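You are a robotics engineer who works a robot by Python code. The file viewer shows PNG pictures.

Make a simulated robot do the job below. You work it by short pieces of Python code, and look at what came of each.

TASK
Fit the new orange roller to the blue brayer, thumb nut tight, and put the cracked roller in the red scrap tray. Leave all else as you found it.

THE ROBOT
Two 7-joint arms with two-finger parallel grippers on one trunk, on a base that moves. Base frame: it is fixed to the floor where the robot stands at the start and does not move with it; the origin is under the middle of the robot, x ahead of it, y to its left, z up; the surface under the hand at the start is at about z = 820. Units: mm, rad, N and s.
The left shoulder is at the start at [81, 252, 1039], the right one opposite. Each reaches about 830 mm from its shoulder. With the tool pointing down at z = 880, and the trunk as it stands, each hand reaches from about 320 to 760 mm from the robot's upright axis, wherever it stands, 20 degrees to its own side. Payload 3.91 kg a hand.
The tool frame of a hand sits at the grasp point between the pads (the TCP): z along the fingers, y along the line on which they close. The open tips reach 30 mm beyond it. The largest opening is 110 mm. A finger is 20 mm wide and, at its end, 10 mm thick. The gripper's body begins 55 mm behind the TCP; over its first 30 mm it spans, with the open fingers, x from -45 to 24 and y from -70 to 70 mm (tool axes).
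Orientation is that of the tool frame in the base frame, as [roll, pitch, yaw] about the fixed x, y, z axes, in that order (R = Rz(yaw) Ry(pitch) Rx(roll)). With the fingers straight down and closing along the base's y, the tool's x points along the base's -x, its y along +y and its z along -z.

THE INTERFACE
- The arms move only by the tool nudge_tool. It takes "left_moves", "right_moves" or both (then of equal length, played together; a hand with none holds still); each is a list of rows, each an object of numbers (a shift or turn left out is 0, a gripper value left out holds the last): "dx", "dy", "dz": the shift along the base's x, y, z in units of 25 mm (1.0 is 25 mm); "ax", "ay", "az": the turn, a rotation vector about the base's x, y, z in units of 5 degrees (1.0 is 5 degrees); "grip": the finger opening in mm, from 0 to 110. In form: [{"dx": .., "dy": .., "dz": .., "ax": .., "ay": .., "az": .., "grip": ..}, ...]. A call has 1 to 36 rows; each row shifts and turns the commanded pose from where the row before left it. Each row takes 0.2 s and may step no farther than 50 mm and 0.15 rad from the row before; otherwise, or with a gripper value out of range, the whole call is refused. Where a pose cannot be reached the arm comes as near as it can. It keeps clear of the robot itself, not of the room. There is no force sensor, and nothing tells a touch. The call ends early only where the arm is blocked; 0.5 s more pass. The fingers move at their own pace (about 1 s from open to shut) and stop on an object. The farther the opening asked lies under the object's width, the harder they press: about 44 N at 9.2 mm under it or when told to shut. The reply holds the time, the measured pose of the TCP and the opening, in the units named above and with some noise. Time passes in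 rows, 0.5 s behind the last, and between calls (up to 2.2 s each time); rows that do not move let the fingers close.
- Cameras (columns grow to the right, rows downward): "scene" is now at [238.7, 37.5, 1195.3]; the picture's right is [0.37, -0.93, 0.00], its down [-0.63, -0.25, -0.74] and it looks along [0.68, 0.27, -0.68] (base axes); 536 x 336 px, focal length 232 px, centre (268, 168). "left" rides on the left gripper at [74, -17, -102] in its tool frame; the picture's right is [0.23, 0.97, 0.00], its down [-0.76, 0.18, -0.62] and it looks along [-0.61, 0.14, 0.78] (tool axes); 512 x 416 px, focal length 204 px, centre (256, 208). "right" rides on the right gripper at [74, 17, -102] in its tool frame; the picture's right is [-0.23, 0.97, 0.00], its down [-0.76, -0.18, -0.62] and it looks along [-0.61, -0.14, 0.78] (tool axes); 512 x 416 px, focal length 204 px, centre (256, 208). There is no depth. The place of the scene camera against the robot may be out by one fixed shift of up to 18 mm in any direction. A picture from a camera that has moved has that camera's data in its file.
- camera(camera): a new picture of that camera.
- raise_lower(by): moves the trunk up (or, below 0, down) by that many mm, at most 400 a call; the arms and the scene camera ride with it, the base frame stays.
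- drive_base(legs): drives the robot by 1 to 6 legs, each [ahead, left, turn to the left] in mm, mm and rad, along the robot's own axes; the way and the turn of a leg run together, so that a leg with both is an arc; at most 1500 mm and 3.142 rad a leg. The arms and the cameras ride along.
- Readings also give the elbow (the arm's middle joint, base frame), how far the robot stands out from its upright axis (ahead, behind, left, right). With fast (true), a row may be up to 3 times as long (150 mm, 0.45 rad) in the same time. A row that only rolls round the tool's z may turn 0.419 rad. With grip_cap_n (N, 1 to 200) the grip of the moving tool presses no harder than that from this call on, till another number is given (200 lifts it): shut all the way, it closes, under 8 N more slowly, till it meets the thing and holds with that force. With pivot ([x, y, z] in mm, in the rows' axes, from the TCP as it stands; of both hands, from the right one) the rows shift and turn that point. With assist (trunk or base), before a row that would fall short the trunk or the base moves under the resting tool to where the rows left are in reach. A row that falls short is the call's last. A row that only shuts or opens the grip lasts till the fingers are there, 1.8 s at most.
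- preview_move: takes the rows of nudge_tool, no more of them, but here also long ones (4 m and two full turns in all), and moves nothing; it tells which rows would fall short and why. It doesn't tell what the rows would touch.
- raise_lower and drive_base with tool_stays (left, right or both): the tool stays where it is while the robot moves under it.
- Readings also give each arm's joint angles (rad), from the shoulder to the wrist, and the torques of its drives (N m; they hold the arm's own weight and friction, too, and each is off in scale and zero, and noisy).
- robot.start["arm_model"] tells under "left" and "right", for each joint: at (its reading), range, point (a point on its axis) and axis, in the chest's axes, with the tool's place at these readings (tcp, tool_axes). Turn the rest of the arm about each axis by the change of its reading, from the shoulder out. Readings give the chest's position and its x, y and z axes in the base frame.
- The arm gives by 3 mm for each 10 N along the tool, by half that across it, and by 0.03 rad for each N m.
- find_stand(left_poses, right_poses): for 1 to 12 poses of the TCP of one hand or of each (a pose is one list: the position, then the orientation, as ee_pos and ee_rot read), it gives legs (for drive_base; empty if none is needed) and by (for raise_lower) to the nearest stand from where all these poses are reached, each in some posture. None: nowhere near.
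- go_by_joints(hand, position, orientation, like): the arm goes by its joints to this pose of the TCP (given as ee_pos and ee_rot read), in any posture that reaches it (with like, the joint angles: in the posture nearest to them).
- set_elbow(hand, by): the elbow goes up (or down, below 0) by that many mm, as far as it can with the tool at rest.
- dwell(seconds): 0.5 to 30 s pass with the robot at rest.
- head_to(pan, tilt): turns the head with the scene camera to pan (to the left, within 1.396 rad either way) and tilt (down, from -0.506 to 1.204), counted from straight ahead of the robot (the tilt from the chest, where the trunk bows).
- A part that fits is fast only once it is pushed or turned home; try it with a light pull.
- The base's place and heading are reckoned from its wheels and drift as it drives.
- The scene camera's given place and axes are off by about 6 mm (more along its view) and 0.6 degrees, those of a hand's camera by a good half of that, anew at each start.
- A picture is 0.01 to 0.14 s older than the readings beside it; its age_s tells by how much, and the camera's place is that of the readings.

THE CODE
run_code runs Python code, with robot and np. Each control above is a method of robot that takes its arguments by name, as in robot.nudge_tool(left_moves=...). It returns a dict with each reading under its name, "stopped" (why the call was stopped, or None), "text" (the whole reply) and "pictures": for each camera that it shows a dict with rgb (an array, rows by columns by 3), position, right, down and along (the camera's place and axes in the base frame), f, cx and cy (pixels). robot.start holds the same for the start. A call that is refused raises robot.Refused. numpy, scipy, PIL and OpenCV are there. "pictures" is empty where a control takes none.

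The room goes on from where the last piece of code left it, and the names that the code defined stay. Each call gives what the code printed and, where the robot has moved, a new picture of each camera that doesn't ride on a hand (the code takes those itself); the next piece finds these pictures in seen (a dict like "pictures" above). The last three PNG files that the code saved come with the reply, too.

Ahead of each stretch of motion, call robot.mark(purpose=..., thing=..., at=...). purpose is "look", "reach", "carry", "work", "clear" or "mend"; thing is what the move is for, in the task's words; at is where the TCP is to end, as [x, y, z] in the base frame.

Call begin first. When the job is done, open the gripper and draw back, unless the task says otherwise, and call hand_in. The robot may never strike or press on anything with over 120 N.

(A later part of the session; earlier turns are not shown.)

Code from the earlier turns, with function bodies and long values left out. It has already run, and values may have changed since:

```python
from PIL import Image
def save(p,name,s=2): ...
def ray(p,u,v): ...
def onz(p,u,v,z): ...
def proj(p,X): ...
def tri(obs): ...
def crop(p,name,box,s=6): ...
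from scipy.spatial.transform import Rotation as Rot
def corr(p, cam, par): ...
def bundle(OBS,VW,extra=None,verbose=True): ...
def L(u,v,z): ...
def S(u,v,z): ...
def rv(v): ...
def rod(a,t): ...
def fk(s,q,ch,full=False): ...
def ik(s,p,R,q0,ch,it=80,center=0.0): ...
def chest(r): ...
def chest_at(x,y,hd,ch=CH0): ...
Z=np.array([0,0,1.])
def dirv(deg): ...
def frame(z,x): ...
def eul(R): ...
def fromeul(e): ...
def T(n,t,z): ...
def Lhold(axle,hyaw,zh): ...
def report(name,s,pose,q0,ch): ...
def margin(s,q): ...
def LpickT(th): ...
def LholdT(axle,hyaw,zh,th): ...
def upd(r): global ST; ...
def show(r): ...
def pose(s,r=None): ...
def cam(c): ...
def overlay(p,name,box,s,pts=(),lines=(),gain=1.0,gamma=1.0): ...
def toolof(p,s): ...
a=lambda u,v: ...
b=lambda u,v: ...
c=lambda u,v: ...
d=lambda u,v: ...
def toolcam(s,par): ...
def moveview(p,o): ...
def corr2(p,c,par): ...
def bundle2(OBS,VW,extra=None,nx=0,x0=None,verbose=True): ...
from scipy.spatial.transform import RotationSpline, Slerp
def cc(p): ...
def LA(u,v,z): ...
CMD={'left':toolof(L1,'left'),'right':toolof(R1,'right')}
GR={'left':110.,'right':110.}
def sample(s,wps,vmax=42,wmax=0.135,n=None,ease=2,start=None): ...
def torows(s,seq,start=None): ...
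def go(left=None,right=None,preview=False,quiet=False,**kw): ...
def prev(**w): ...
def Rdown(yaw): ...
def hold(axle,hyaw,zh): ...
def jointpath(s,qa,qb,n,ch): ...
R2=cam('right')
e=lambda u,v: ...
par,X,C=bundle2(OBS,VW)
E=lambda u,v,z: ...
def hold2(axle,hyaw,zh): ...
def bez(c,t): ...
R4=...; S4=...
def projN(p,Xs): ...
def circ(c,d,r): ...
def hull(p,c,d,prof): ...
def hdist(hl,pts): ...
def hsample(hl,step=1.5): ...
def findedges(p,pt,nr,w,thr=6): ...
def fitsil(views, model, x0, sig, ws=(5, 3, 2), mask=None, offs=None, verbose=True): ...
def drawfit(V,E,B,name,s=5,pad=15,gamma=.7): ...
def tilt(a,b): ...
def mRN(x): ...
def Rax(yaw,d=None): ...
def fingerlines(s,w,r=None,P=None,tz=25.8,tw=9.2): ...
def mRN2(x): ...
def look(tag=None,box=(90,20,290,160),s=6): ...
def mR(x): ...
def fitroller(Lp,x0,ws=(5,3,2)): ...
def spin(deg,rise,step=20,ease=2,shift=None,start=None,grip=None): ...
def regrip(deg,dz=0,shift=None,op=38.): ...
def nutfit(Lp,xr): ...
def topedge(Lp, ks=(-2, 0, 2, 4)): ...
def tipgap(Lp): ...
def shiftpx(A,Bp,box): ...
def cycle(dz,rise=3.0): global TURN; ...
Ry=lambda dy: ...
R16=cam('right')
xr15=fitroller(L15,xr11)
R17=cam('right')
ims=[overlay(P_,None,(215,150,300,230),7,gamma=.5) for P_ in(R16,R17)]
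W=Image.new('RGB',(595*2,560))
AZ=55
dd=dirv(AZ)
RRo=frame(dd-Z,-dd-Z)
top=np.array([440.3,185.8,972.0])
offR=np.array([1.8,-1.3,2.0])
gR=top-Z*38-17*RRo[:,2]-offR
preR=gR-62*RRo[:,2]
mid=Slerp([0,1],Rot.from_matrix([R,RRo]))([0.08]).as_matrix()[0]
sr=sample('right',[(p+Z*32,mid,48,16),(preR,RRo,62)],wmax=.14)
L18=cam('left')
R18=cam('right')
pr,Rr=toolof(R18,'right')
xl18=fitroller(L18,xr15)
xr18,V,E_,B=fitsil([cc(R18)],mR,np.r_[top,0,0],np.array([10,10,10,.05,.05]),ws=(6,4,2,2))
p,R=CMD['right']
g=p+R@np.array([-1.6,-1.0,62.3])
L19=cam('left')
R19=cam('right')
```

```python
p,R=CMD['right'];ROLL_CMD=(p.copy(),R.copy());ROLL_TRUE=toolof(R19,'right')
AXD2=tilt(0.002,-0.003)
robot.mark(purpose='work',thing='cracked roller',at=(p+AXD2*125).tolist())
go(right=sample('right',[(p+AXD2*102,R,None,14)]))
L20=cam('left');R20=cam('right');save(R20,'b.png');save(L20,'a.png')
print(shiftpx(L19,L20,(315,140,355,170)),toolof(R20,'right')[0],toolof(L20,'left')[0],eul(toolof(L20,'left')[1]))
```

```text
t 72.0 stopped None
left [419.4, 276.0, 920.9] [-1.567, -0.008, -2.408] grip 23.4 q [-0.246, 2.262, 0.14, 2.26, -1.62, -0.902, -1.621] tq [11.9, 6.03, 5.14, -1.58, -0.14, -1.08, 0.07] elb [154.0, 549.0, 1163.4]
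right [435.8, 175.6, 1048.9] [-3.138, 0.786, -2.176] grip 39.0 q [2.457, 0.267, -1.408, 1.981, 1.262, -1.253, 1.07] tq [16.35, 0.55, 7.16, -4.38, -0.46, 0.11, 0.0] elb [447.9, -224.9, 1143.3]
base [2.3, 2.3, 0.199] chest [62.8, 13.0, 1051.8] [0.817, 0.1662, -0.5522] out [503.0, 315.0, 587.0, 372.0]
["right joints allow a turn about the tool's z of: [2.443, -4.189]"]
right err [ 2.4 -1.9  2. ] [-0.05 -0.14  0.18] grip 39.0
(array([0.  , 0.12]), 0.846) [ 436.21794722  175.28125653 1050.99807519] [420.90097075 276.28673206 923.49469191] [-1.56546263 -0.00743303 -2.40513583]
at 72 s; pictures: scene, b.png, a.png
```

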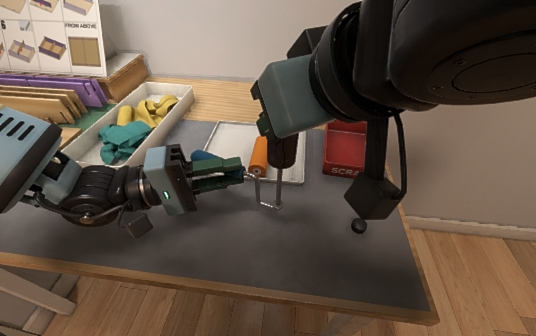

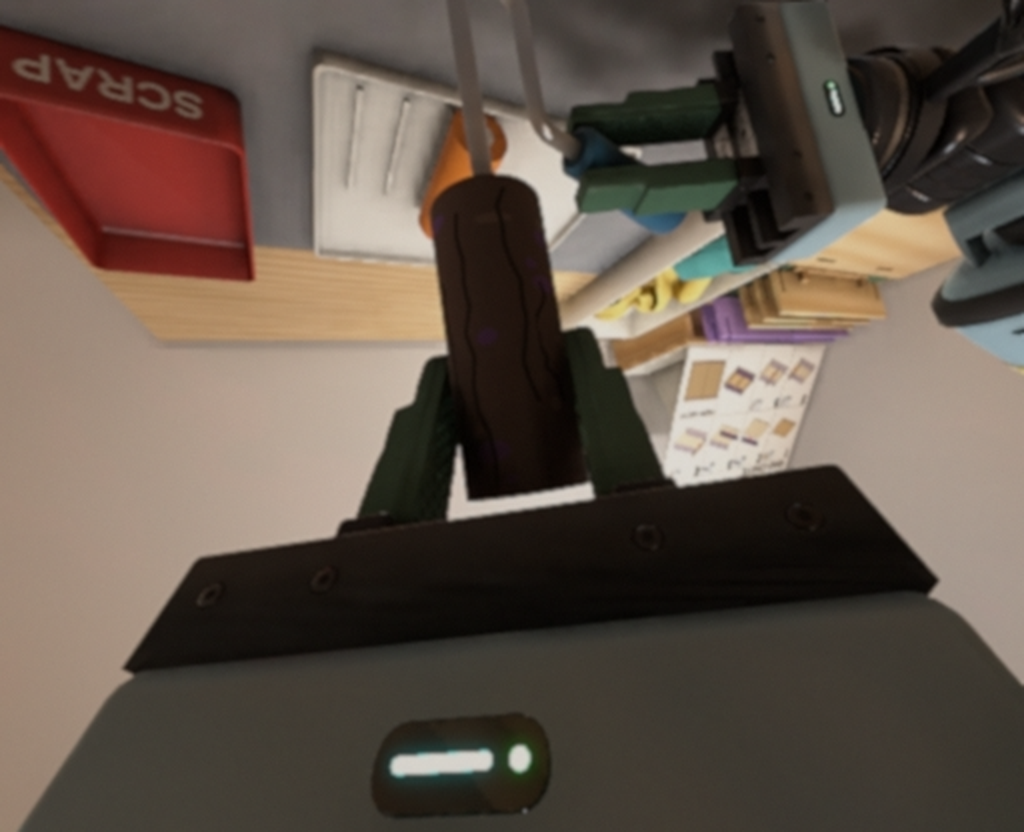

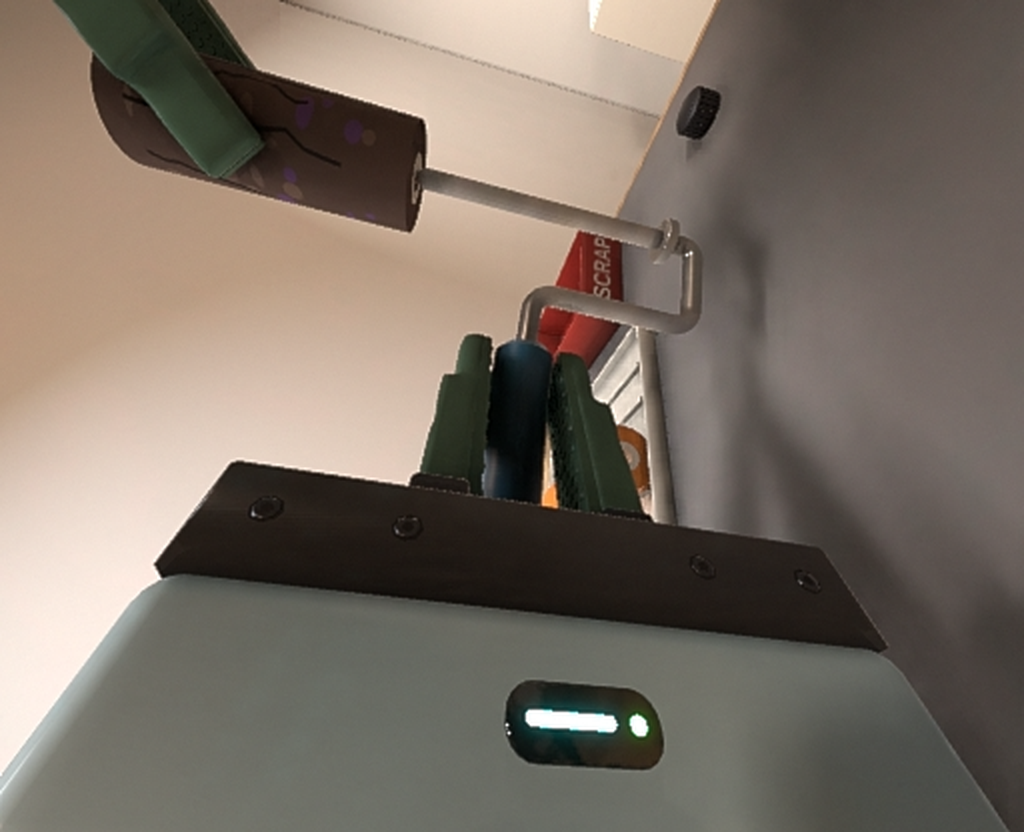

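```python
r20,r18,r4=cc(R20),cc(R18),cc(R4)
BL,e1=tri([(r20,254/2,279/2),(r4,863/2,351/2),(r18,292/2,355/2)]);BR,e2=tri([(r20,93/2,268/2),(r4,781/2,437/2),(r18,155/2,355/2)])
print(BL,e1,BR,e2)
FL=onz(r18,299/2,283/2,857);FR=onz(r18,80/2,260/2,857);print(FL,FR,onz(r20,243/2,152/2,857))
s15=cc(S4);print([onz(s15,u/3,v/3,857).round() for u,v in[(972,489),(1135,507),(980,360)]])
ctr=(BL+BR+FL+FR)/4;uyaw=np.degrees(np.arctan2(*((BL+BR-FL-FR)[1::-1])));print(ctr,uyaw)
u=dirv(uyaw);RS=frame(u-Z,u+Z)
pS=np.array([ctr[0],ctr[1],855.0])-24*u-[1.5,-1,0]
p,R=CMD['right']
# orientation: roll through the right-hand side while the heading changes
def Rmix(k):
    az=AZ+(uyaw-AZ)*k;d=dirv(az);R0=frame(d-Z,-d-Z);return rv(-R0[:,2]*np.pi*k)@R0
p1=p+AXD2*26
wps=[(p1,R,None,16),(p1+[45,-45,0],Rmix(.22)),((p1+pS)/2+[10,-45,45],Rmix(.55)),(pS+[-12,-8,80],Rmix(.9)),(pS+[0,0,42],Rmix(1),None,22)]
sr=sample('right',wps,wmax=.143)
for a_,b_,c_ in sr[::2]:print(a_.round(),'end',(a_+b_@[44,0,61]).round(),'cam',(a_+b_@[74,17,-102]).round())
go(right=sr,preview=True);
```

```text
[748.10920901 195.44263257 859.93797267] [array([ 0.1, -0.2]), array([ 0.1, -0. ]), array([-0.1,  0.2])] [775.58526512  94.05885808 861.52509878] [array([ 1.8, -1.2]), array([-0.3,  1.7]), array([0.5, 0.1])]
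[603.76514629 154.01866512 857.        ] [630.0735039   48.75777372 857.        ] [599.83071279 152.88211276 857.        ]
[array([589., 150., 857.]), array([624.,  46., 857.]), array([747., 196., 857.])]
[689.38328108 123.06948237 858.86576786] 16.657217375295087
[ 433.  177. 1056.] end [440. 187. 981.] cam [ 348.   85. 1075.]
[ 435.  175. 1073.] end [446. 182. 999.] cam [ 353.   80. 1092.]
[ 457.  151. 1073.] end [ 480.  150. 1001.] cam [ 389.   46. 1094.]
[ 484.  129. 1072.] end [ 520.  123. 1007.] cam [ 429.   18. 1099.]
[ 509.  116. 1057.] end [556. 105. 999.] cam [ 469.    2. 1097.]
[ 535.  106. 1031.] end [592.  94. 983.] cam [ 507.   -5. 1086.]
[ 563.  102. 1006.] end [627.  93. 969.] cam [ 543.   -1. 1077.]
[594. 103. 986.] end [663.  99. 958.] cam [ 582.   14. 1076.]
[625. 105. 965.] end [698. 108. 944.] cam [ 617.   34. 1070.]
[650. 109. 940.] end [723. 120. 925.] cam [ 640.   59. 1057.]
[663. 115. 906.] end [735. 135. 894.] cam [ 650.   88. 1029.]
[22] every row is in reach
at 72 s; pictures: scene
```

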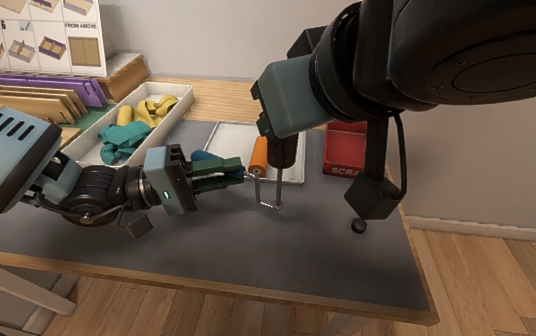

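```python
p1=p+AXD2*32
wps[0]=(p1,R,None,13);wps[1]=(p1+[45,-45,0],Rmix(.22))
sr=sample('right',wps,wmax=.143)
robot.mark(purpose='carry',thing='cracked roller',at=pS.tolist())
go(right=sr)
L21=cam('left');R21=cam('right');S21=cam('scene');save(R21,'b.png');save(L21,'a.png');print(toolof(R21,'right')[0])
```

```text
t 77.2 stopped None
left [419.4, 276.0, 921.1] [-1.567, -0.008, -2.408] grip 23.4 q [-0.248, 2.262, 0.141, 2.258, -1.62, -0.904, -1.623] tq [11.95, 5.91, 5.2, -1.77, -0.07, -1.09, 0.04] elb [155.0, 548.0, 1163.8]
right [665.2, 115.8, 898.6] [3.14, -0.783, 0.296] grip 39.0 q [2.449, 0.197, -2.004, 1.489, 1.068, -0.993, -1.674] tq [22.17, 0.32, 6.9, -4.99, -0.34, -0.16, -0.13] elb [451.1, -205.5, 1124.5]
base [2.2, 2.3, 0.199] chest [62.7, 12.9, 1052.3] [0.8172, 0.1662, -0.5518] out [706.0, 315.0, 587.0, 364.0]
["right joints allow a turn about the tool's z of: [5.76, -1.571]"]
right err [ 0.3 -1.4  1.6] [-0.1   0.11  0.24] grip 39.0
[666.74471873 114.35450147 899.78467794]
at 77 s; pictures: scene, b.png, a.png
```

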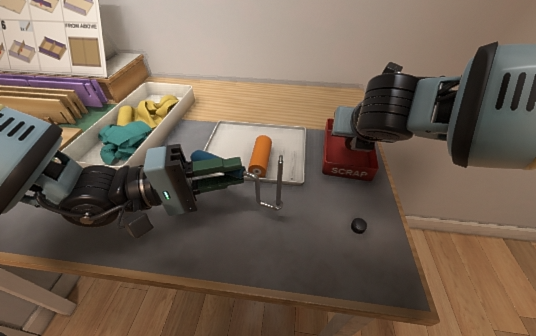

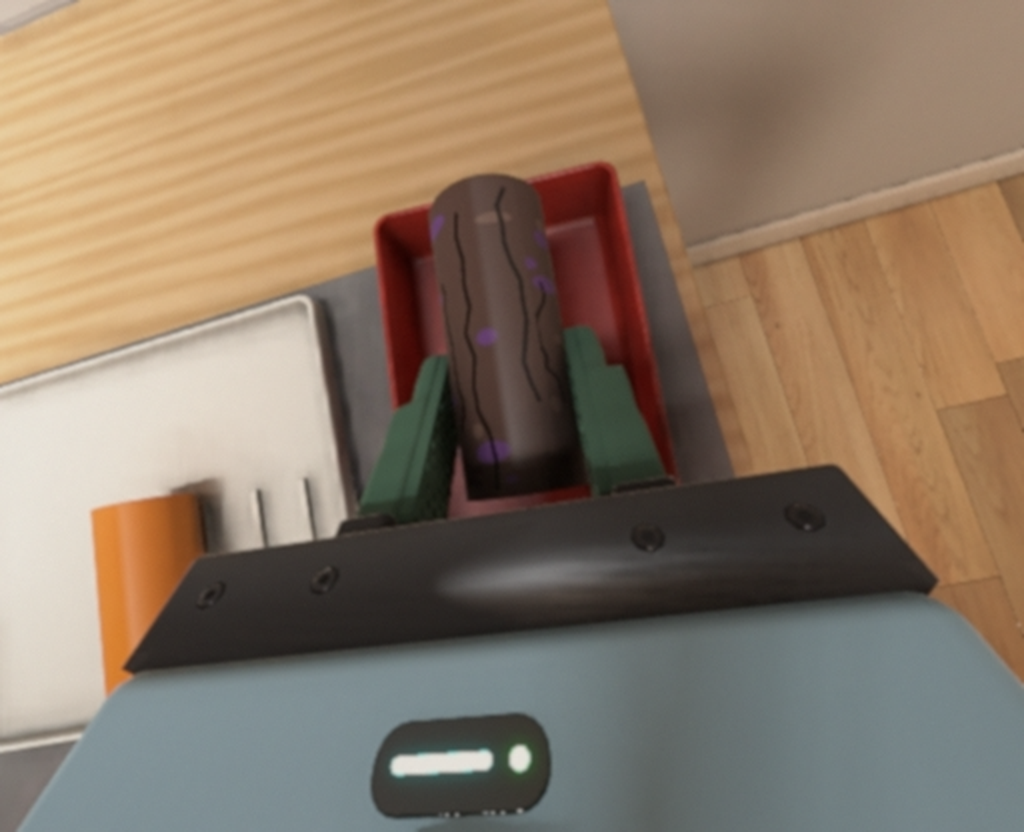

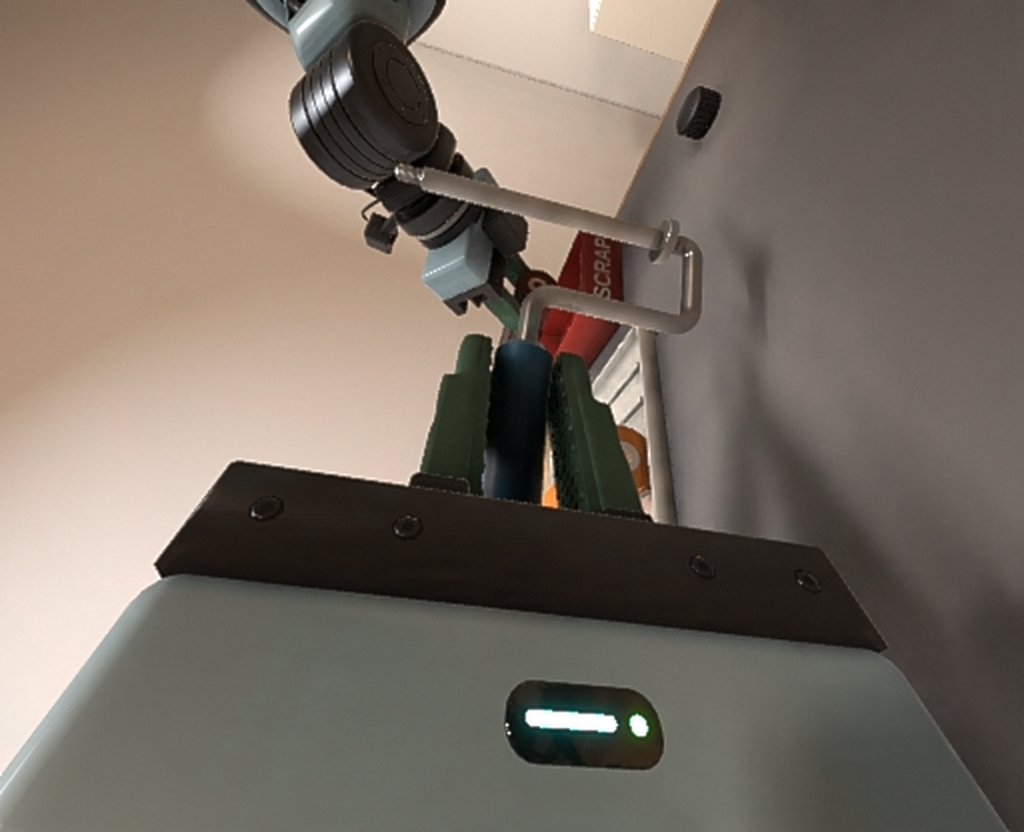

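```python
r21=cc(R21)
print('floor BR',tri([(r21,595/2,217/2),(r20,104/2,228/2),(r4,769/2,414/2)]))
print('rim BR',tri([(r21,611/2,164/2),(r20,93/2,268/2),(r4,781/2,437/2)]),'BL',tri([(r21,376/2,220/2),(r20,254/2,279/2),(r4,863/2,351/2)]))
pr,Rr=toolof(R21,'right')
def mH(x):
    d=np.array([np.cos(x[3])*np.cos(x[4]),np.sin(x[3])*np.cos(x[4]),np.sin(x[4])]);return [(x[:3],d,[(0,20),(100,20)])]
def nofing(i,j,pt): return (pt[:,1]<160)|(pt[:,1]>232)&(pt[:,0]<240)
xh,V,E_,B=fitsil([r21],mH,np.r_[pr+Rr@[-27,0,-10],np.radians(uyaw),0],np.array([10,10,10,.05,.05]),ws=(5,3,2),mask=nofing)
print('near end in tool',Rr.T@(xh[:3]-pr),'center',xh[:3]+50*B[0][1])
# orange roller from several views
def om(i,j,pt):
    return np.ones(len(pt),bool) if i!=2 else (pt[:,1]<278)|((pt[:,0]<60)&(pt[:,1]<330))
xo,V,E_,B=fitsil([r4,cc(S21),r21,cc(R2)],mH,np.r_[X['hole'],np.radians(20),0],np.array([10,10,10,.1,.02]),ws=(5,3,2),mask=om,offs=[1.5,3,1.5,1.5]);drawfit(V[:3],E_,B,'c.png',s=4)
print(np.degrees(xo[3:]))
```

```text
floor BR (array([775.54557459,  99.29255658, 826.6818646 ]), [array([-1.3, -0.5]), array([ 0.5, -0.5]), array([-0.5,  0.8])])
rim BR (array([777.13199109,  93.85500134, 860.78494703]), [array([-1. ,  0.6]), array([ 1.6, -1.2]), array([-0.1,  1.8])]) BL (array([749.89358557, 195.57057668, 859.05856608]), [array([-0.1,  0.4]), array([-0.1, -0.2]), array([0.4, 0.2])])
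fit [639.8506 105.9533 890.2006   0.2912  -0.0022] offs [ 0.  0. -0.]
[(0, 0, 137, np.float64(0.2))]
near end in tool [-26.72744734   0.26948463 -13.08814454] center [687.74582701 120.3072078  890.09076547]
fit [513.0654 270.4082 842.6682   0.3593   0.0031] offs [-0.6 -0.3  0.3  0.4  1.1  0.1  3.3  0.6 -0.7 -0.4 -0.5  0.2]
[(0, 0, 172, np.float64(0.11)), (1, 0, 73, np.float64(0.14)), (2, 0, 104, np.float64(0.08)), (3, 0, 172, np.float64(0.13))]
[20.58463866  0.17592044]
at 77 s; pictures: c.png
```

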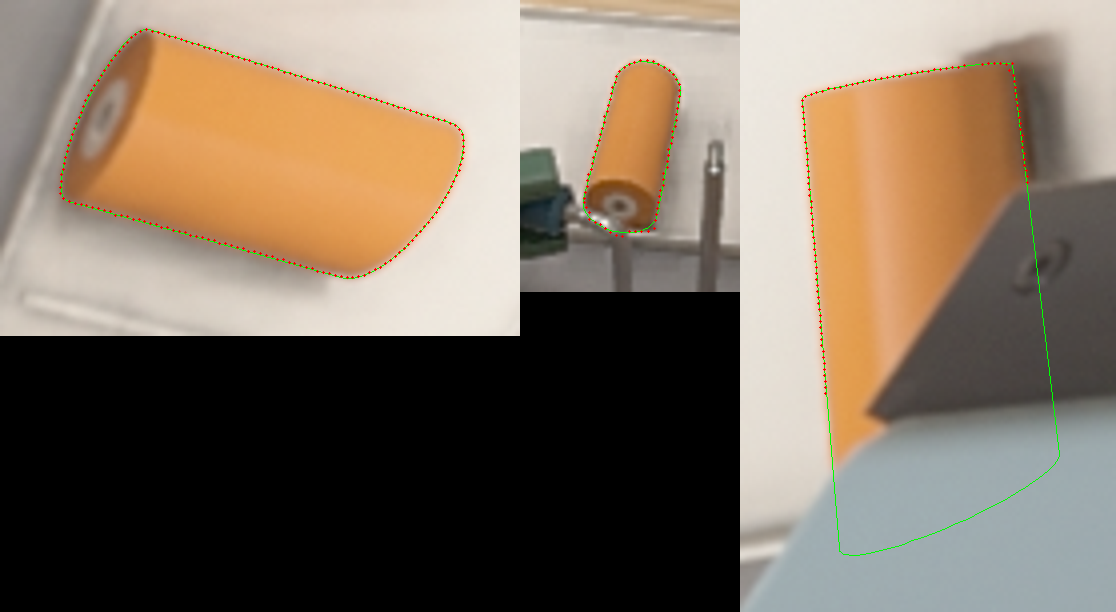

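```python
p,R=CMD['right'];g=p+[1,2,-45.5]
HOLD_CMD=(CMD['left'][0].copy(),CMD['left'][1].copy())
ASIDE=HOLD_CMD[0]+[-55,160,18]
sl=sample('left',[(ASIDE,HOLD_CMD[1],None,30)])
sr=sample('right',[(g,R,None)],n=len(sl),ease=3)
r=go(left=sl,right=sr,preview=True)
if 'every row' in r['text']:
    go(left=sl,right=sr)
    R22=cam('right');L22=cam('left');save(R22,'b.png');save(L22,'a.png');print(toolof(R22,'right')[0],shiftpx(R21,R22,(225,100,270,180)),shiftpx(L21,L22,(315,105,355,170)))
```

```text
[7, 7] every row is in reach
t 78.9 stopped None
left [365.1, 435.5, 940.2] [-1.566, -0.008, -2.408] grip 23.4 q [0.164, 2.218, -0.471, 2.028, -2.079, -1.229, -1.168] tq [9.55, 12.47, 4.49, -2.5, 0.44, -0.89, 0.14] elb [75.7, 552.3, 1200.8]
right [667.5, 119.1, 856.0] [-3.142, -0.794, 0.292] grip 39.0 q [2.389, 0.171, -2.053, 1.468, 0.977, -0.953, -1.595] tq [19.97, 0.83, 5.34, -3.55, 0.23, -0.28, -0.1] elb [456.6, -198.8, 1101.1]
base [2.2, 2.3, 0.199] chest [62.8, 13.1, 1048.9] [0.8157, 0.1659, -0.5542] out [709.0, 316.0, 606.0, 357.0]
["left joints allow a turn about the tool's z of: [2.269, -4.189]", "right joints allow a turn about the tool's z of: [5.76, -1.571]"]
left err [-0.7 -0.7  2.2] [-0.51  0.16  0.03] grip 23.4
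right err [ 1.6 -0.1  4.5] [ 0.13 -0.48  0.06] grip 39.0
[670.56284286 117.32588491 855.60384795] (array([0., 0.]), 0.981) (array([0.  , 0.38]), 0.46)
at 79 s; pictures: scene, b.png, a.png
```

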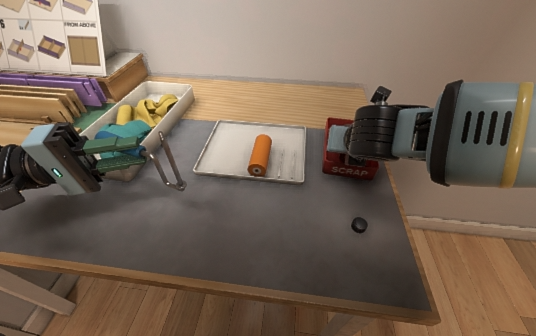

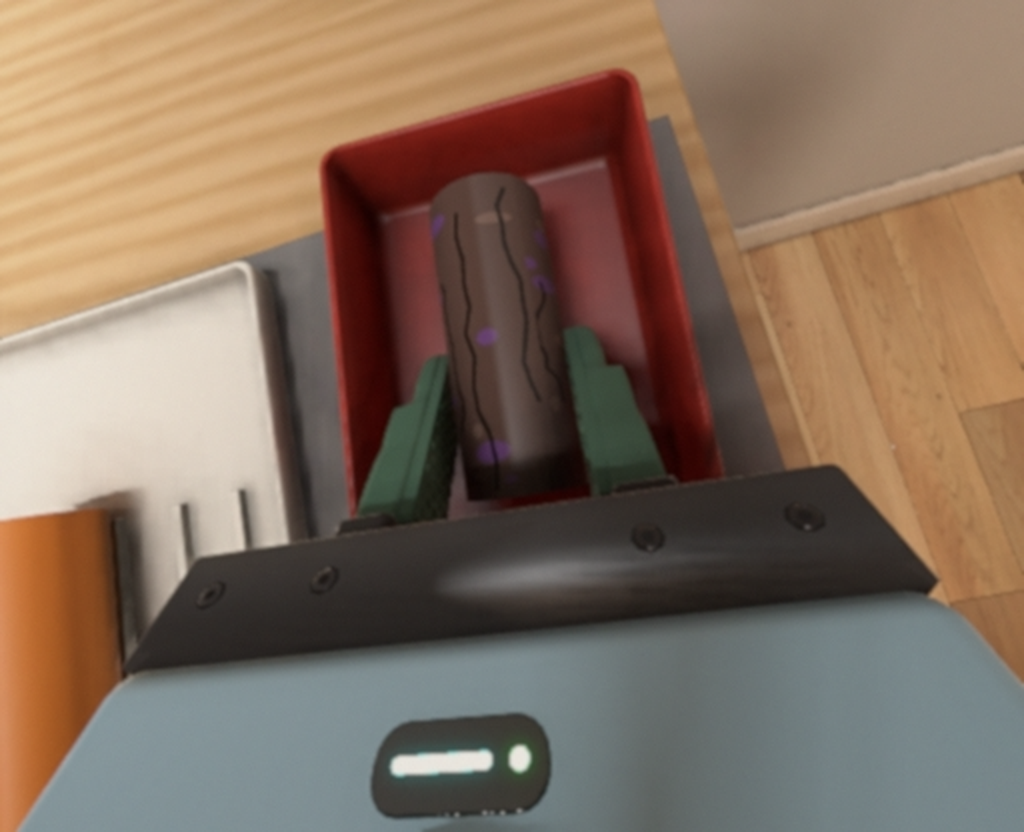

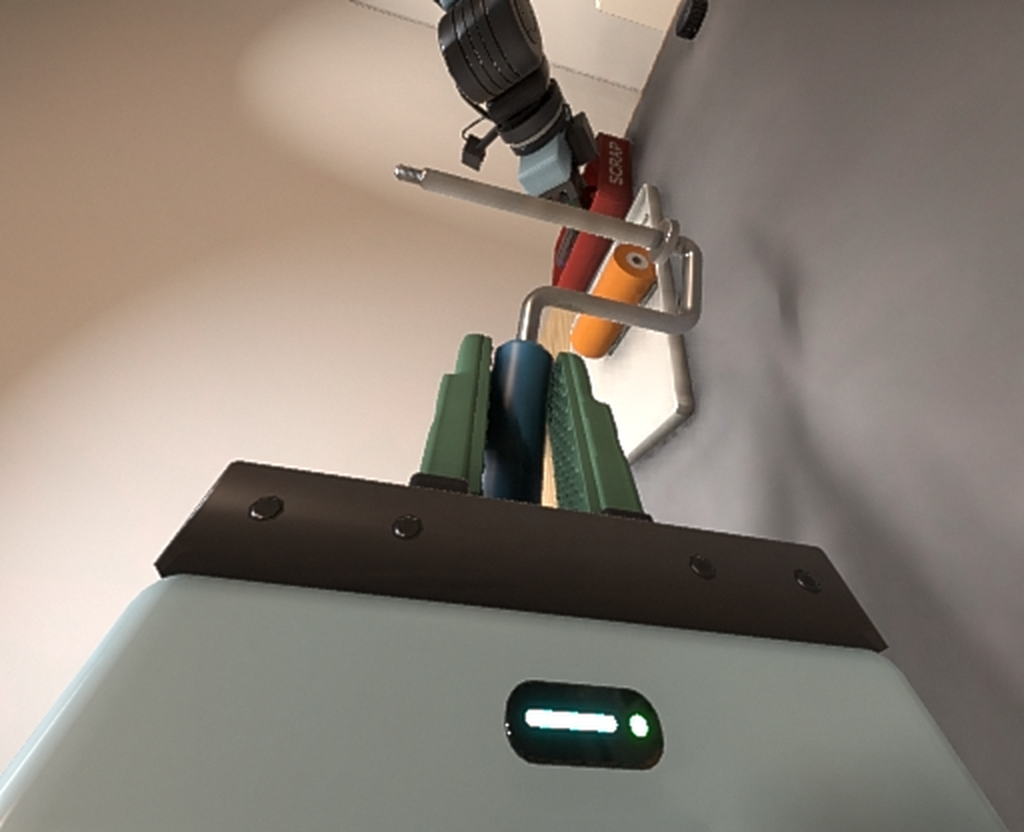

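```python
p,R=CMD['right']
uo=dirv(20.6);RO=frame(uo-Z,uo+Z)
near=np.array([513.1,270.4,842.7])
gO=near-RO@np.array([-26.7,-0.6,-12.5])-np.array([2.0,-2,2.5]);print(gO)
robot.mark(purpose='clear',thing='cracked roller',at=(p+Z*55).tolist())
sr=[(p,R,54.)]
GRs=GR['right'];GR['right']=54.
sr+=sample('right',[(p+[-12,-3,52],R,54,22),((p+gO)/2+[0,0,72],Slerp([0,1],Rot.from_matrix([R,RO]))([.5]).as_matrix()[0],58),(gO+Z*52,RO,60)])
GR['right']=GRs
for a_,b_,c_ in sr:print(a_.round(),c_)
r=go(right=sr,preview=True)
if 'every row' in r['text']:
    go(right=sr[:1],quiet=True)
    robot.mark(purpose='reach',thing='new orange roller',at=gO.tolist())
    go(right=sr[1:])
    R23=cam('right');L23=cam('left');save(R23,'b.png');save(L23,'a.png')
```

```text
[537.25735157 281.59091721 850.24091629]
[666. 119. 852.] 54.0
[666. 118. 861.] 54.0
[663. 117. 879.] 54.0
[658. 116. 896.] 54.0
[650. 120. 908.] 54.61562029983927
[631. 150. 917.] 56.07084688303524
[609. 190. 922.] 57.5260734662312
[587. 220. 922.] 58.46920741786263
[565. 249. 916.] 59.16502222792507
[547. 271. 908.] 59.721674075975024
[537. 282. 902.] 60.0
[11] every row is in reach
right err [1.9 1.1 0.9] [-0.11 -0.01  0.03] grip 54.0
t 82.6 stopped None
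left [365.3, 435.5, 940.0] [-1.567, -0.007, -2.407] grip 23.4 q [0.166, 2.218, -0.473, 2.03, -2.077, -1.229, -1.168] tq [9.48, 12.5, 4.53, -3.37, 0.39, -0.99, 0.09] elb [75.7, 552.3, 1200.8]
right [537.4, 278.9, 904.2] [3.138, -0.781, 0.358] grip 58.9 q [2.234, -0.194, -1.653, 1.318, 0.887, -1.363, -1.677] tq [18.45, 0.56, 6.25, -2.22, -0.43, -0.29, -0.02] elb [422.3, -74.6, 1062.2]
base [2.2, 2.3, 0.199] chest [63.1, 13.3, 1048.5] [0.8154, 0.1657, -0.5547] out [617.0, 316.0, 606.0, 316.0]
["right joints allow a turn about the tool's z of: [3.142, -0.698]"]
right err [ 0.1 -2.7  2. ] [-0.23  0.18 -0.23] grip 58.9
at 83 s; pictures: scene, b.png, a.png
```

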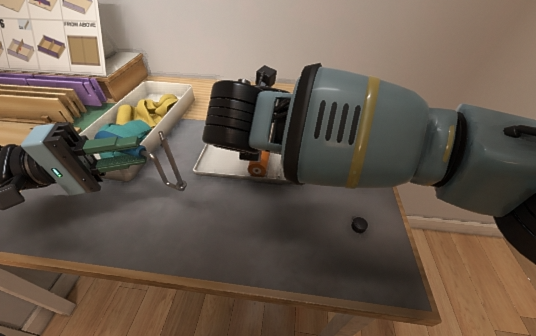

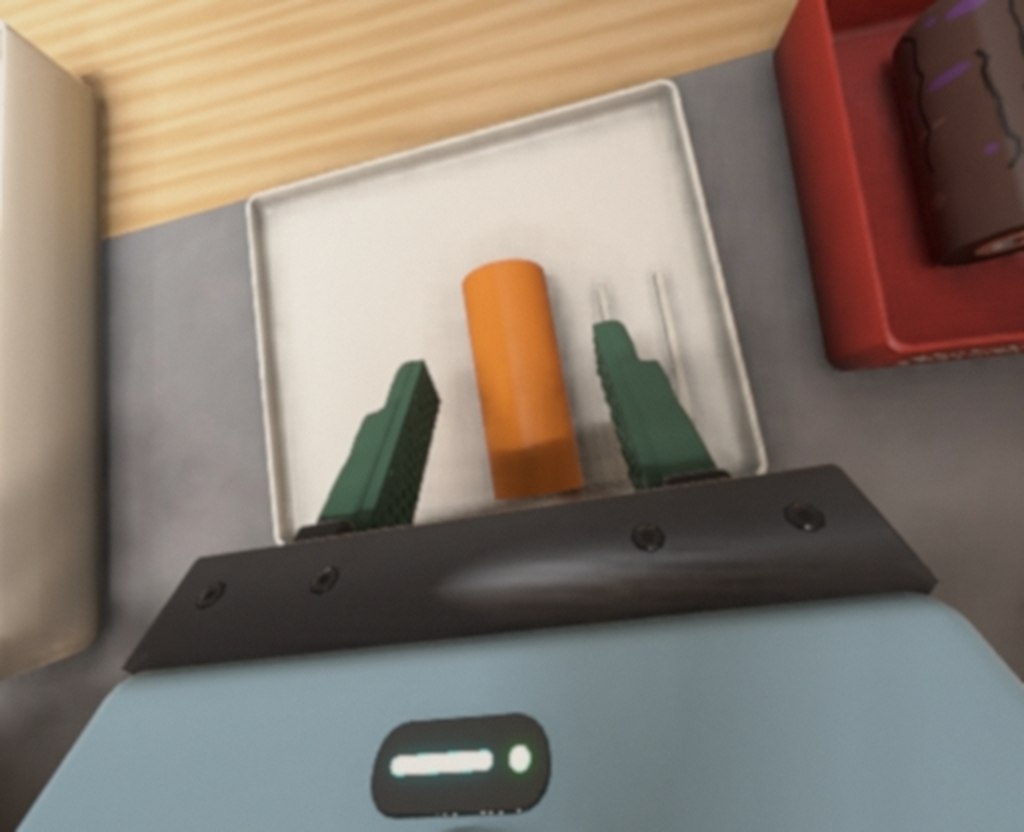

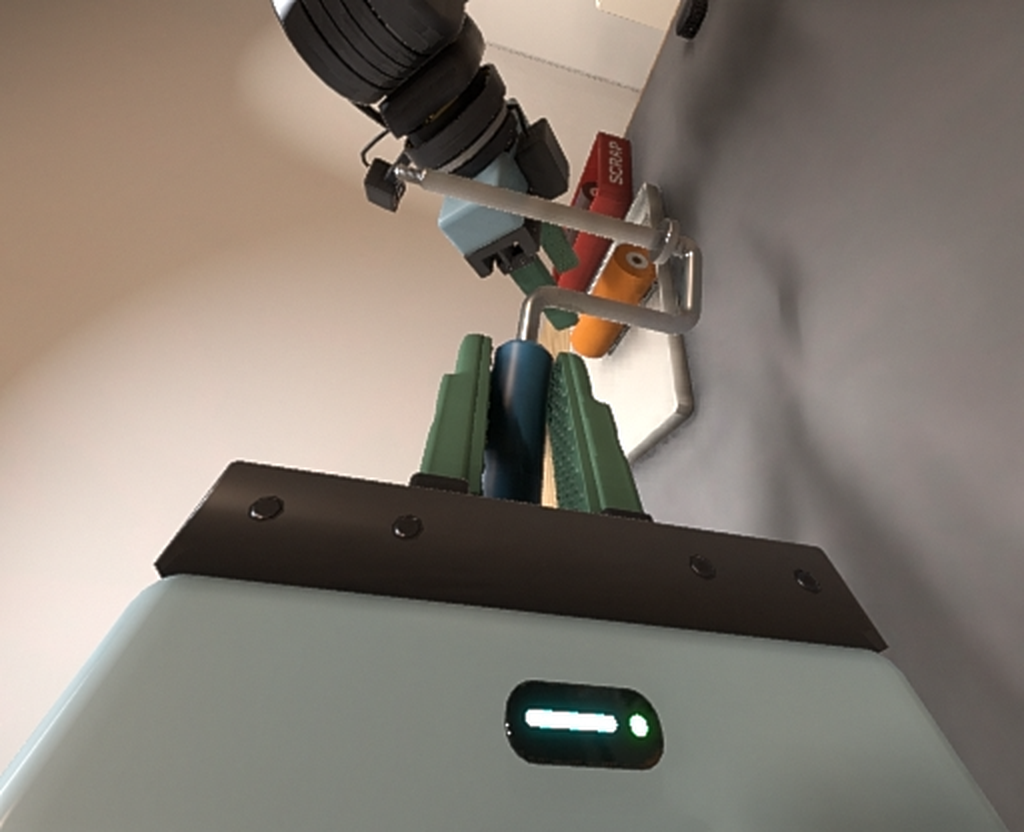

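```python
r23=cc(R23);pr,Rr=toolof(R23,'right')
xo2,V,E_,B=fitsil([r23],mH,xo,np.array([5,5,5,.1,.005]),ws=(4,2,2));drawfit(V,E_,B,'c.png',s=4)
print('near in tool',Rr.T@(xo2[:3]-pr),'dir in tool',Rr.T@B[0][1],pr,eul(Rr))
want=np.array([-26.7,0.27,-13.1])
dlt=Rr@(Rr.T@(xo2[:3]-pr)-want);print(dlt)
```

```text
fit [510.3994 268.311  841.2321   0.3598   0.0042] offs [0. 0. 0.]
[(0, 0, 207, np.float64(0.15))]
near in tool [-64.28095932  -1.97565211  22.25668643] dir in tool [ 0.7132104  -0.00629573  0.70092175] [539.13620248 277.05876099 902.29740203] [ 3.13615611 -0.78092949  0.3572768 ]
[ -2.39979977   1.29597068 -51.57546077]
at 83 s; pictures: c.png
```

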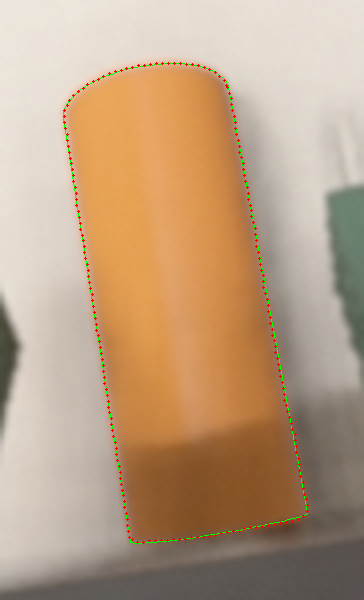

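```python
p,R=CMD['right'];g=p+[-2.4,1.3,-50.3]
go(right=sample('right',[(g,R,52,20)])+[(g,R,0.)])
R24=cam('right');L24=cam('left');save(R24,'b.png');save(L24,'a.png')
def inhand(Rp,x0=(-26.7,0.27,-13.1),draw=None):
    r=cc(Rp);pr,Rr=toolof(Rp,'right')
    def m(x):
        d=np.array([np.cos(x[3]),x[4],np.sin(x[3])]);d/=np.linalg.norm(d);return [(pr+Rr@x[:3],Rr@d,[(0,20),(100,20)])]
    x,V,E_,B=fitsil([r],m,np.r_[x0,np.pi/4,0],np.array([5,5,5,.05,.05]),ws=(4,2,2),mask=lambda i,j,pt:(pt[:,1]<160)|(pt[:,1]>228)&(pt[:,0]<285))
    if draw:drawfit(V,E_,B,draw,s=4)
    return x
xi_old=inhand(R20);xi=inhand(R24,draw='c.png')
```

```text
t 84.4 stopped None
left [365.2, 435.4, 940.1] [-1.567, -0.007, -2.407] grip 23.4 q [0.166, 2.218, -0.473, 2.03, -2.077, -1.229, -1.168] tq [9.0, 11.56, 4.15, -3.17, 0.4, -0.98, 0.08] elb [75.6, 548.4, 1197.9]
right [535.8, 280.8, 852.6] [3.139, -0.788, 0.365] grip 39.4 q [2.15, -0.208, -1.717, 1.306, 0.805, -1.316, -1.627] tq [18.79, -0.71, 6.43, -2.46, -0.38, -0.41, -0.06] elb [424.1, -73.8, 1029.0]
base [2.2, 2.3, 0.199] chest [63.0, 13.2, 1048.5] [0.8154, 0.1659, -0.5546] out [613.0, 316.0, 606.0, 317.0]
["right joints allow a turn about the tool's z of: [3.142, -0.698]"]
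right err [ 0.9 -2.1  0.7] [-0.05 -0.18  0.21] grip 39.4
fit [-27.2174   0.5886 -14.7537   0.7791  -0.0033] offs [ 0.  0. -0.]
[(0, 0, 173, np.float64(0.61))]
fit [-27.4051  -0.1708 -12.3022   0.7774   0.0031] offs [ 0. -0.  0.]
[(0, 0, 175, np.float64(0.14))]
at 84 s; pictures: scene, b.png, a.png, c.png
```

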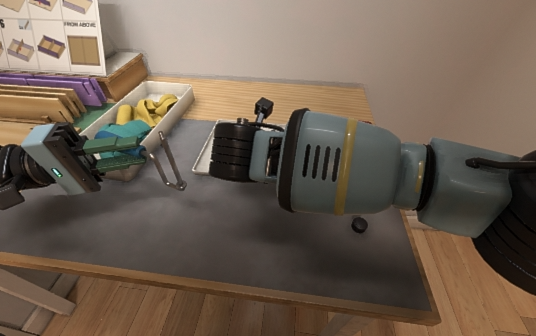

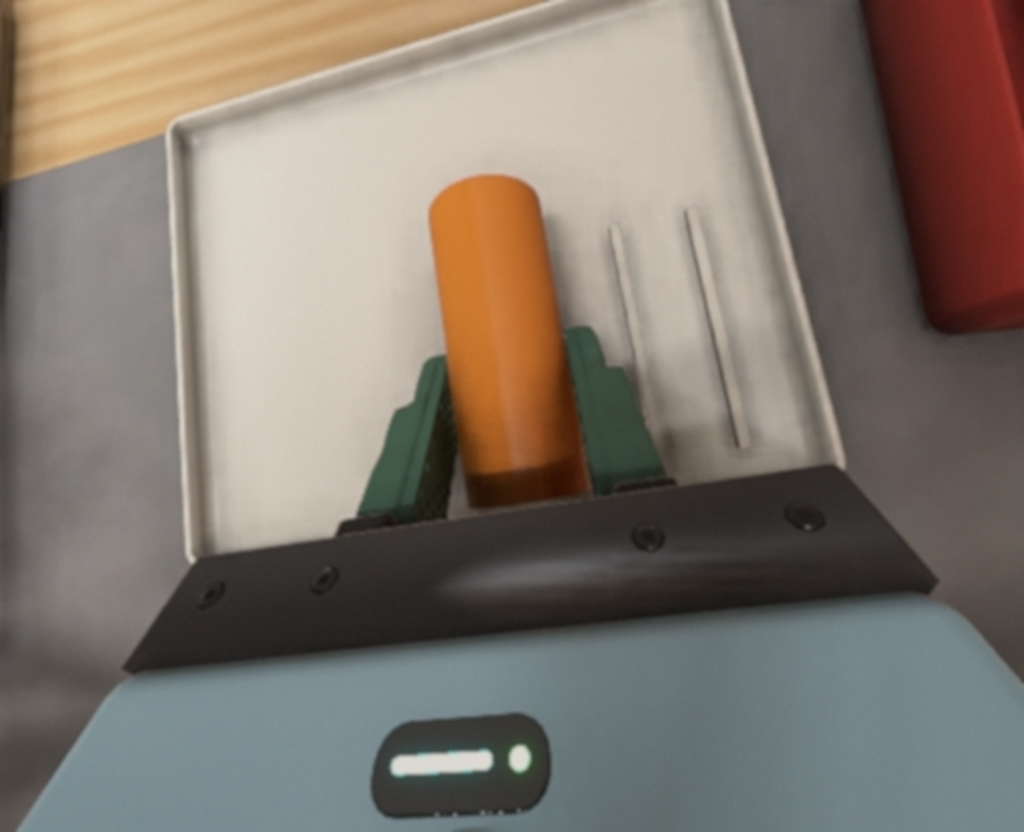

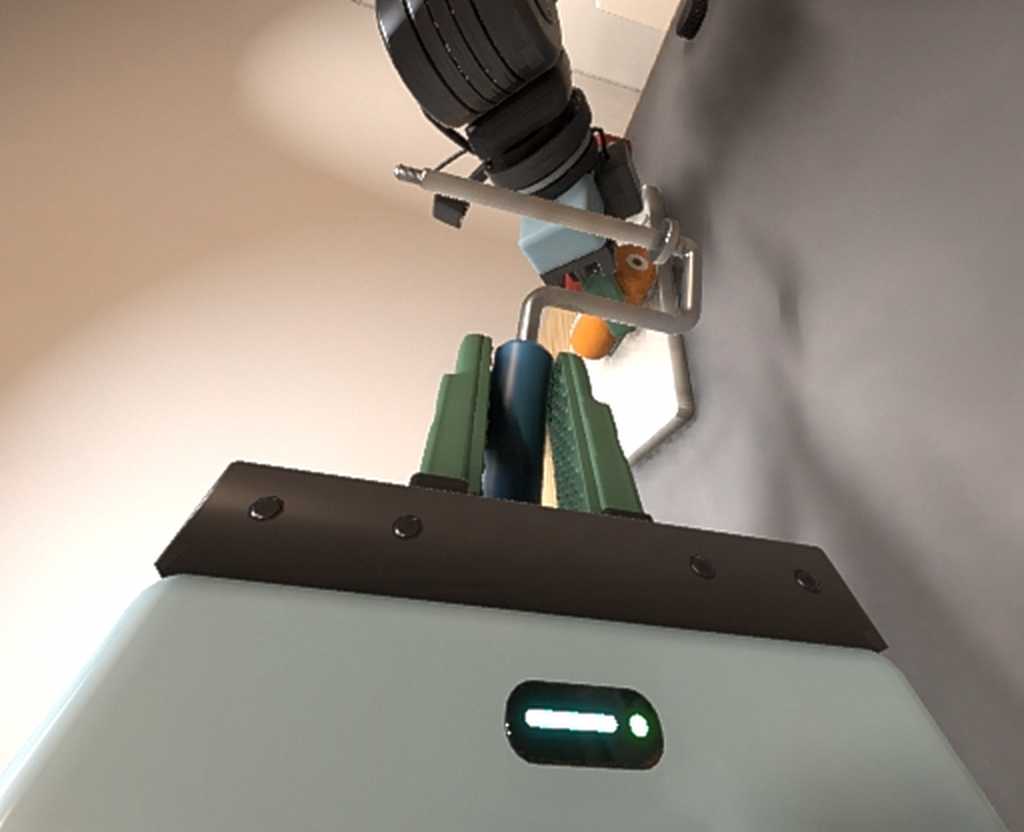

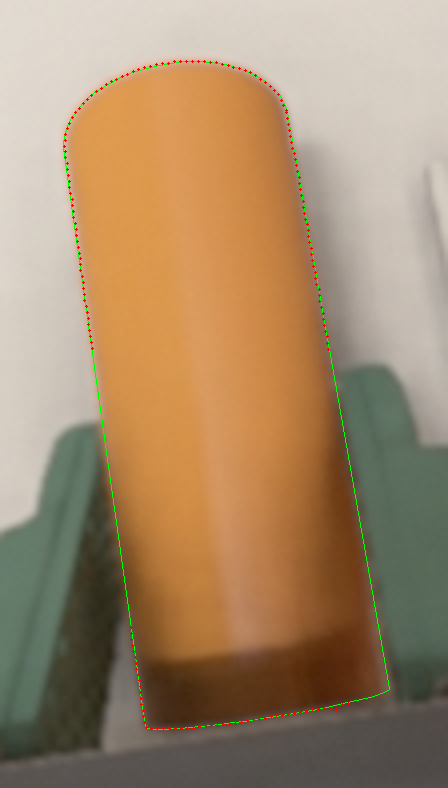

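```python
p,R=CMD['right']
def Rmix2(k):
    az=AZ+(20.6-AZ)*k;d=dirv(az);R0=frame(d-Z,-d-Z);return rv(-R0[:,2]*np.pi*k)@R0
pT=ROLL_CMD[0]+AXD2*130
wps=[(p+[0,0,45],R,None,18),(np.array([525,240,975.]),Rmix2(.75)),(np.array([480,185,1060.]),Rmix2(.35)),(pT,ROLL_CMD[1])]
sr=sample('right',wps,wmax=.143)
N=len(sr);k=11
sl=[(CMD['left'][0],CMD['left'][1],None)]*(N-k)+sample('left',[(HOLD_CMD[0],HOLD_CMD[1])],n=k,ease=3)
for (a_,b_,c_),(l_,_,_) in list(zip(sr,sl))[::2]:
    tip=l_-HOLD_CMD[0]+[440,187,983.5]
    print(a_.round(),'end',(a_+b_@[44,0,61]).round(),'wrist',(a_-190*b_[:,2]).round(),'tip',tip.round())
go(left=sl,right=sr,preview=True);
```

```text
[535. 283. 859.] end [604. 309. 847.] wrist [409. 236. 994.] tip [ 385.  347. 1002.]
[535. 283. 892.] end [604. 309. 880.] wrist [ 409.  236. 1027.] tip [ 385.  347. 1002.]
[533. 273. 927.] end [605. 291. 913.] wrist [ 411.  220. 1063.] tip [ 385.  347. 1002.]
[528. 250. 960.] end [600. 259. 942.] wrist [ 410.  189. 1096.] tip [ 385.  347. 1002.]
[521. 231. 989.] end [592. 232. 963.] wrist [ 407.  163. 1125.] tip [ 385.  347. 1002.]
[ 511.  213. 1017.] end [577. 208. 981.] wrist [ 403.  139. 1154.] tip [ 385.  347. 1002.]
[ 498.  197. 1041.] end [557. 188. 995.] wrist [ 395.  116. 1178.] tip [ 387.  342. 1001.]
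[ 484.  187. 1057.] end [ 534.  177. 1003.] wrist [ 385.   97. 1193.] tip [396. 314. 998.]
[ 471.  182. 1065.] end [ 510.  175. 1001.] wrist [ 378.   88. 1201.] tip [409. 276. 994.]
[ 457.  179. 1071.] end [ 483.  176. 1001.] wrist [ 371.   80. 1208.] tip [422. 239. 989.]
[ 442.  178. 1074.] end [ 456.  182. 1001.] wrist [ 362.   72. 1210.] tip [434. 203. 985.]
[ 433.  177. 1075.] end [ 440.  187. 1001.] wrist [ 356.   67. 1209.] tip [440. 187. 984.]
[23, 23] every row is in reach
at 84 s; pictures: scene
```

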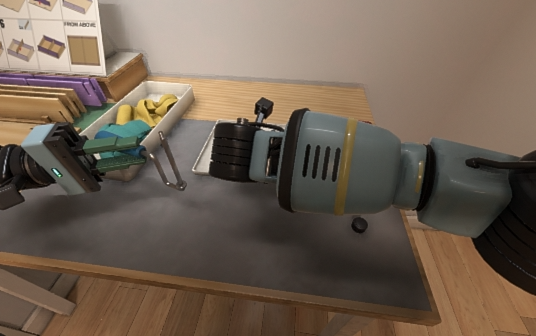

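```python
robot.mark(purpose='carry',thing='new orange roller',at=pT.tolist())
go(left=sl,right=sr)
R25=cam('right');L25=cam('left');S25=cam('scene')
overlay(L25,'a.png',(30,10,260,130),6,gamma=.7);overlay(R25,'b.png',(190,0,310,140),7,gamma=.7)
print(toolof(R25,'right')[0],toolof(L25,'left')[0])
xi2=inhand(R25)
```

```text
t 89.4 stopped None
left [418.8, 275.9, 921.3] [-1.567, -0.007, -2.407] grip 23.4 q [-0.258, 2.232, 0.164, 2.258, -1.634, -0.873, -1.621] tq [12.16, 6.23, 5.22, -1.22, -0.03, -1.0, 0.02] elb [149.1, 553.1, 1156.0]
right [434.7, 176.6, 1077.0] [3.137, 0.785, -2.183] grip 39.4 q [2.051, 0.056, -0.916, 1.939, 1.011, -1.756, 0.833] tq [17.07, -1.6, 5.83, -1.99, -0.39, 0.16, -0.03] elb [456.6, -162.0, 1026.3]
base [2.2, 2.3, 0.199] chest [62.5, 13.1, 1051.0] [0.8172, 0.1664, -0.5518] out [502.0, 315.0, 593.0, 323.0]
["left joints allow a turn about the tool's z of: [1.396, -4.538]", "right joints allow a turn about the tool's z of: [2.269, -4.014]"]
left err [-2.  -0.3  1.3] [-0.43  0.15  0.09] grip 23.4
right err [ 1.2 -0.8  2.1] [0.09 0.17 0.11] grip 39.4
[ 435.79302995  176.06967412 1076.69975991] [419.90701898 277.30297226 921.15190427]
fit [-27.9078  -0.3461 -11.2893   0.7746   0.0032] offs [-0. -0.  0.]
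[(0, 0, 174, np.float64(0.17))]
at 89 s; pictures: scene, a.png, b.png
```

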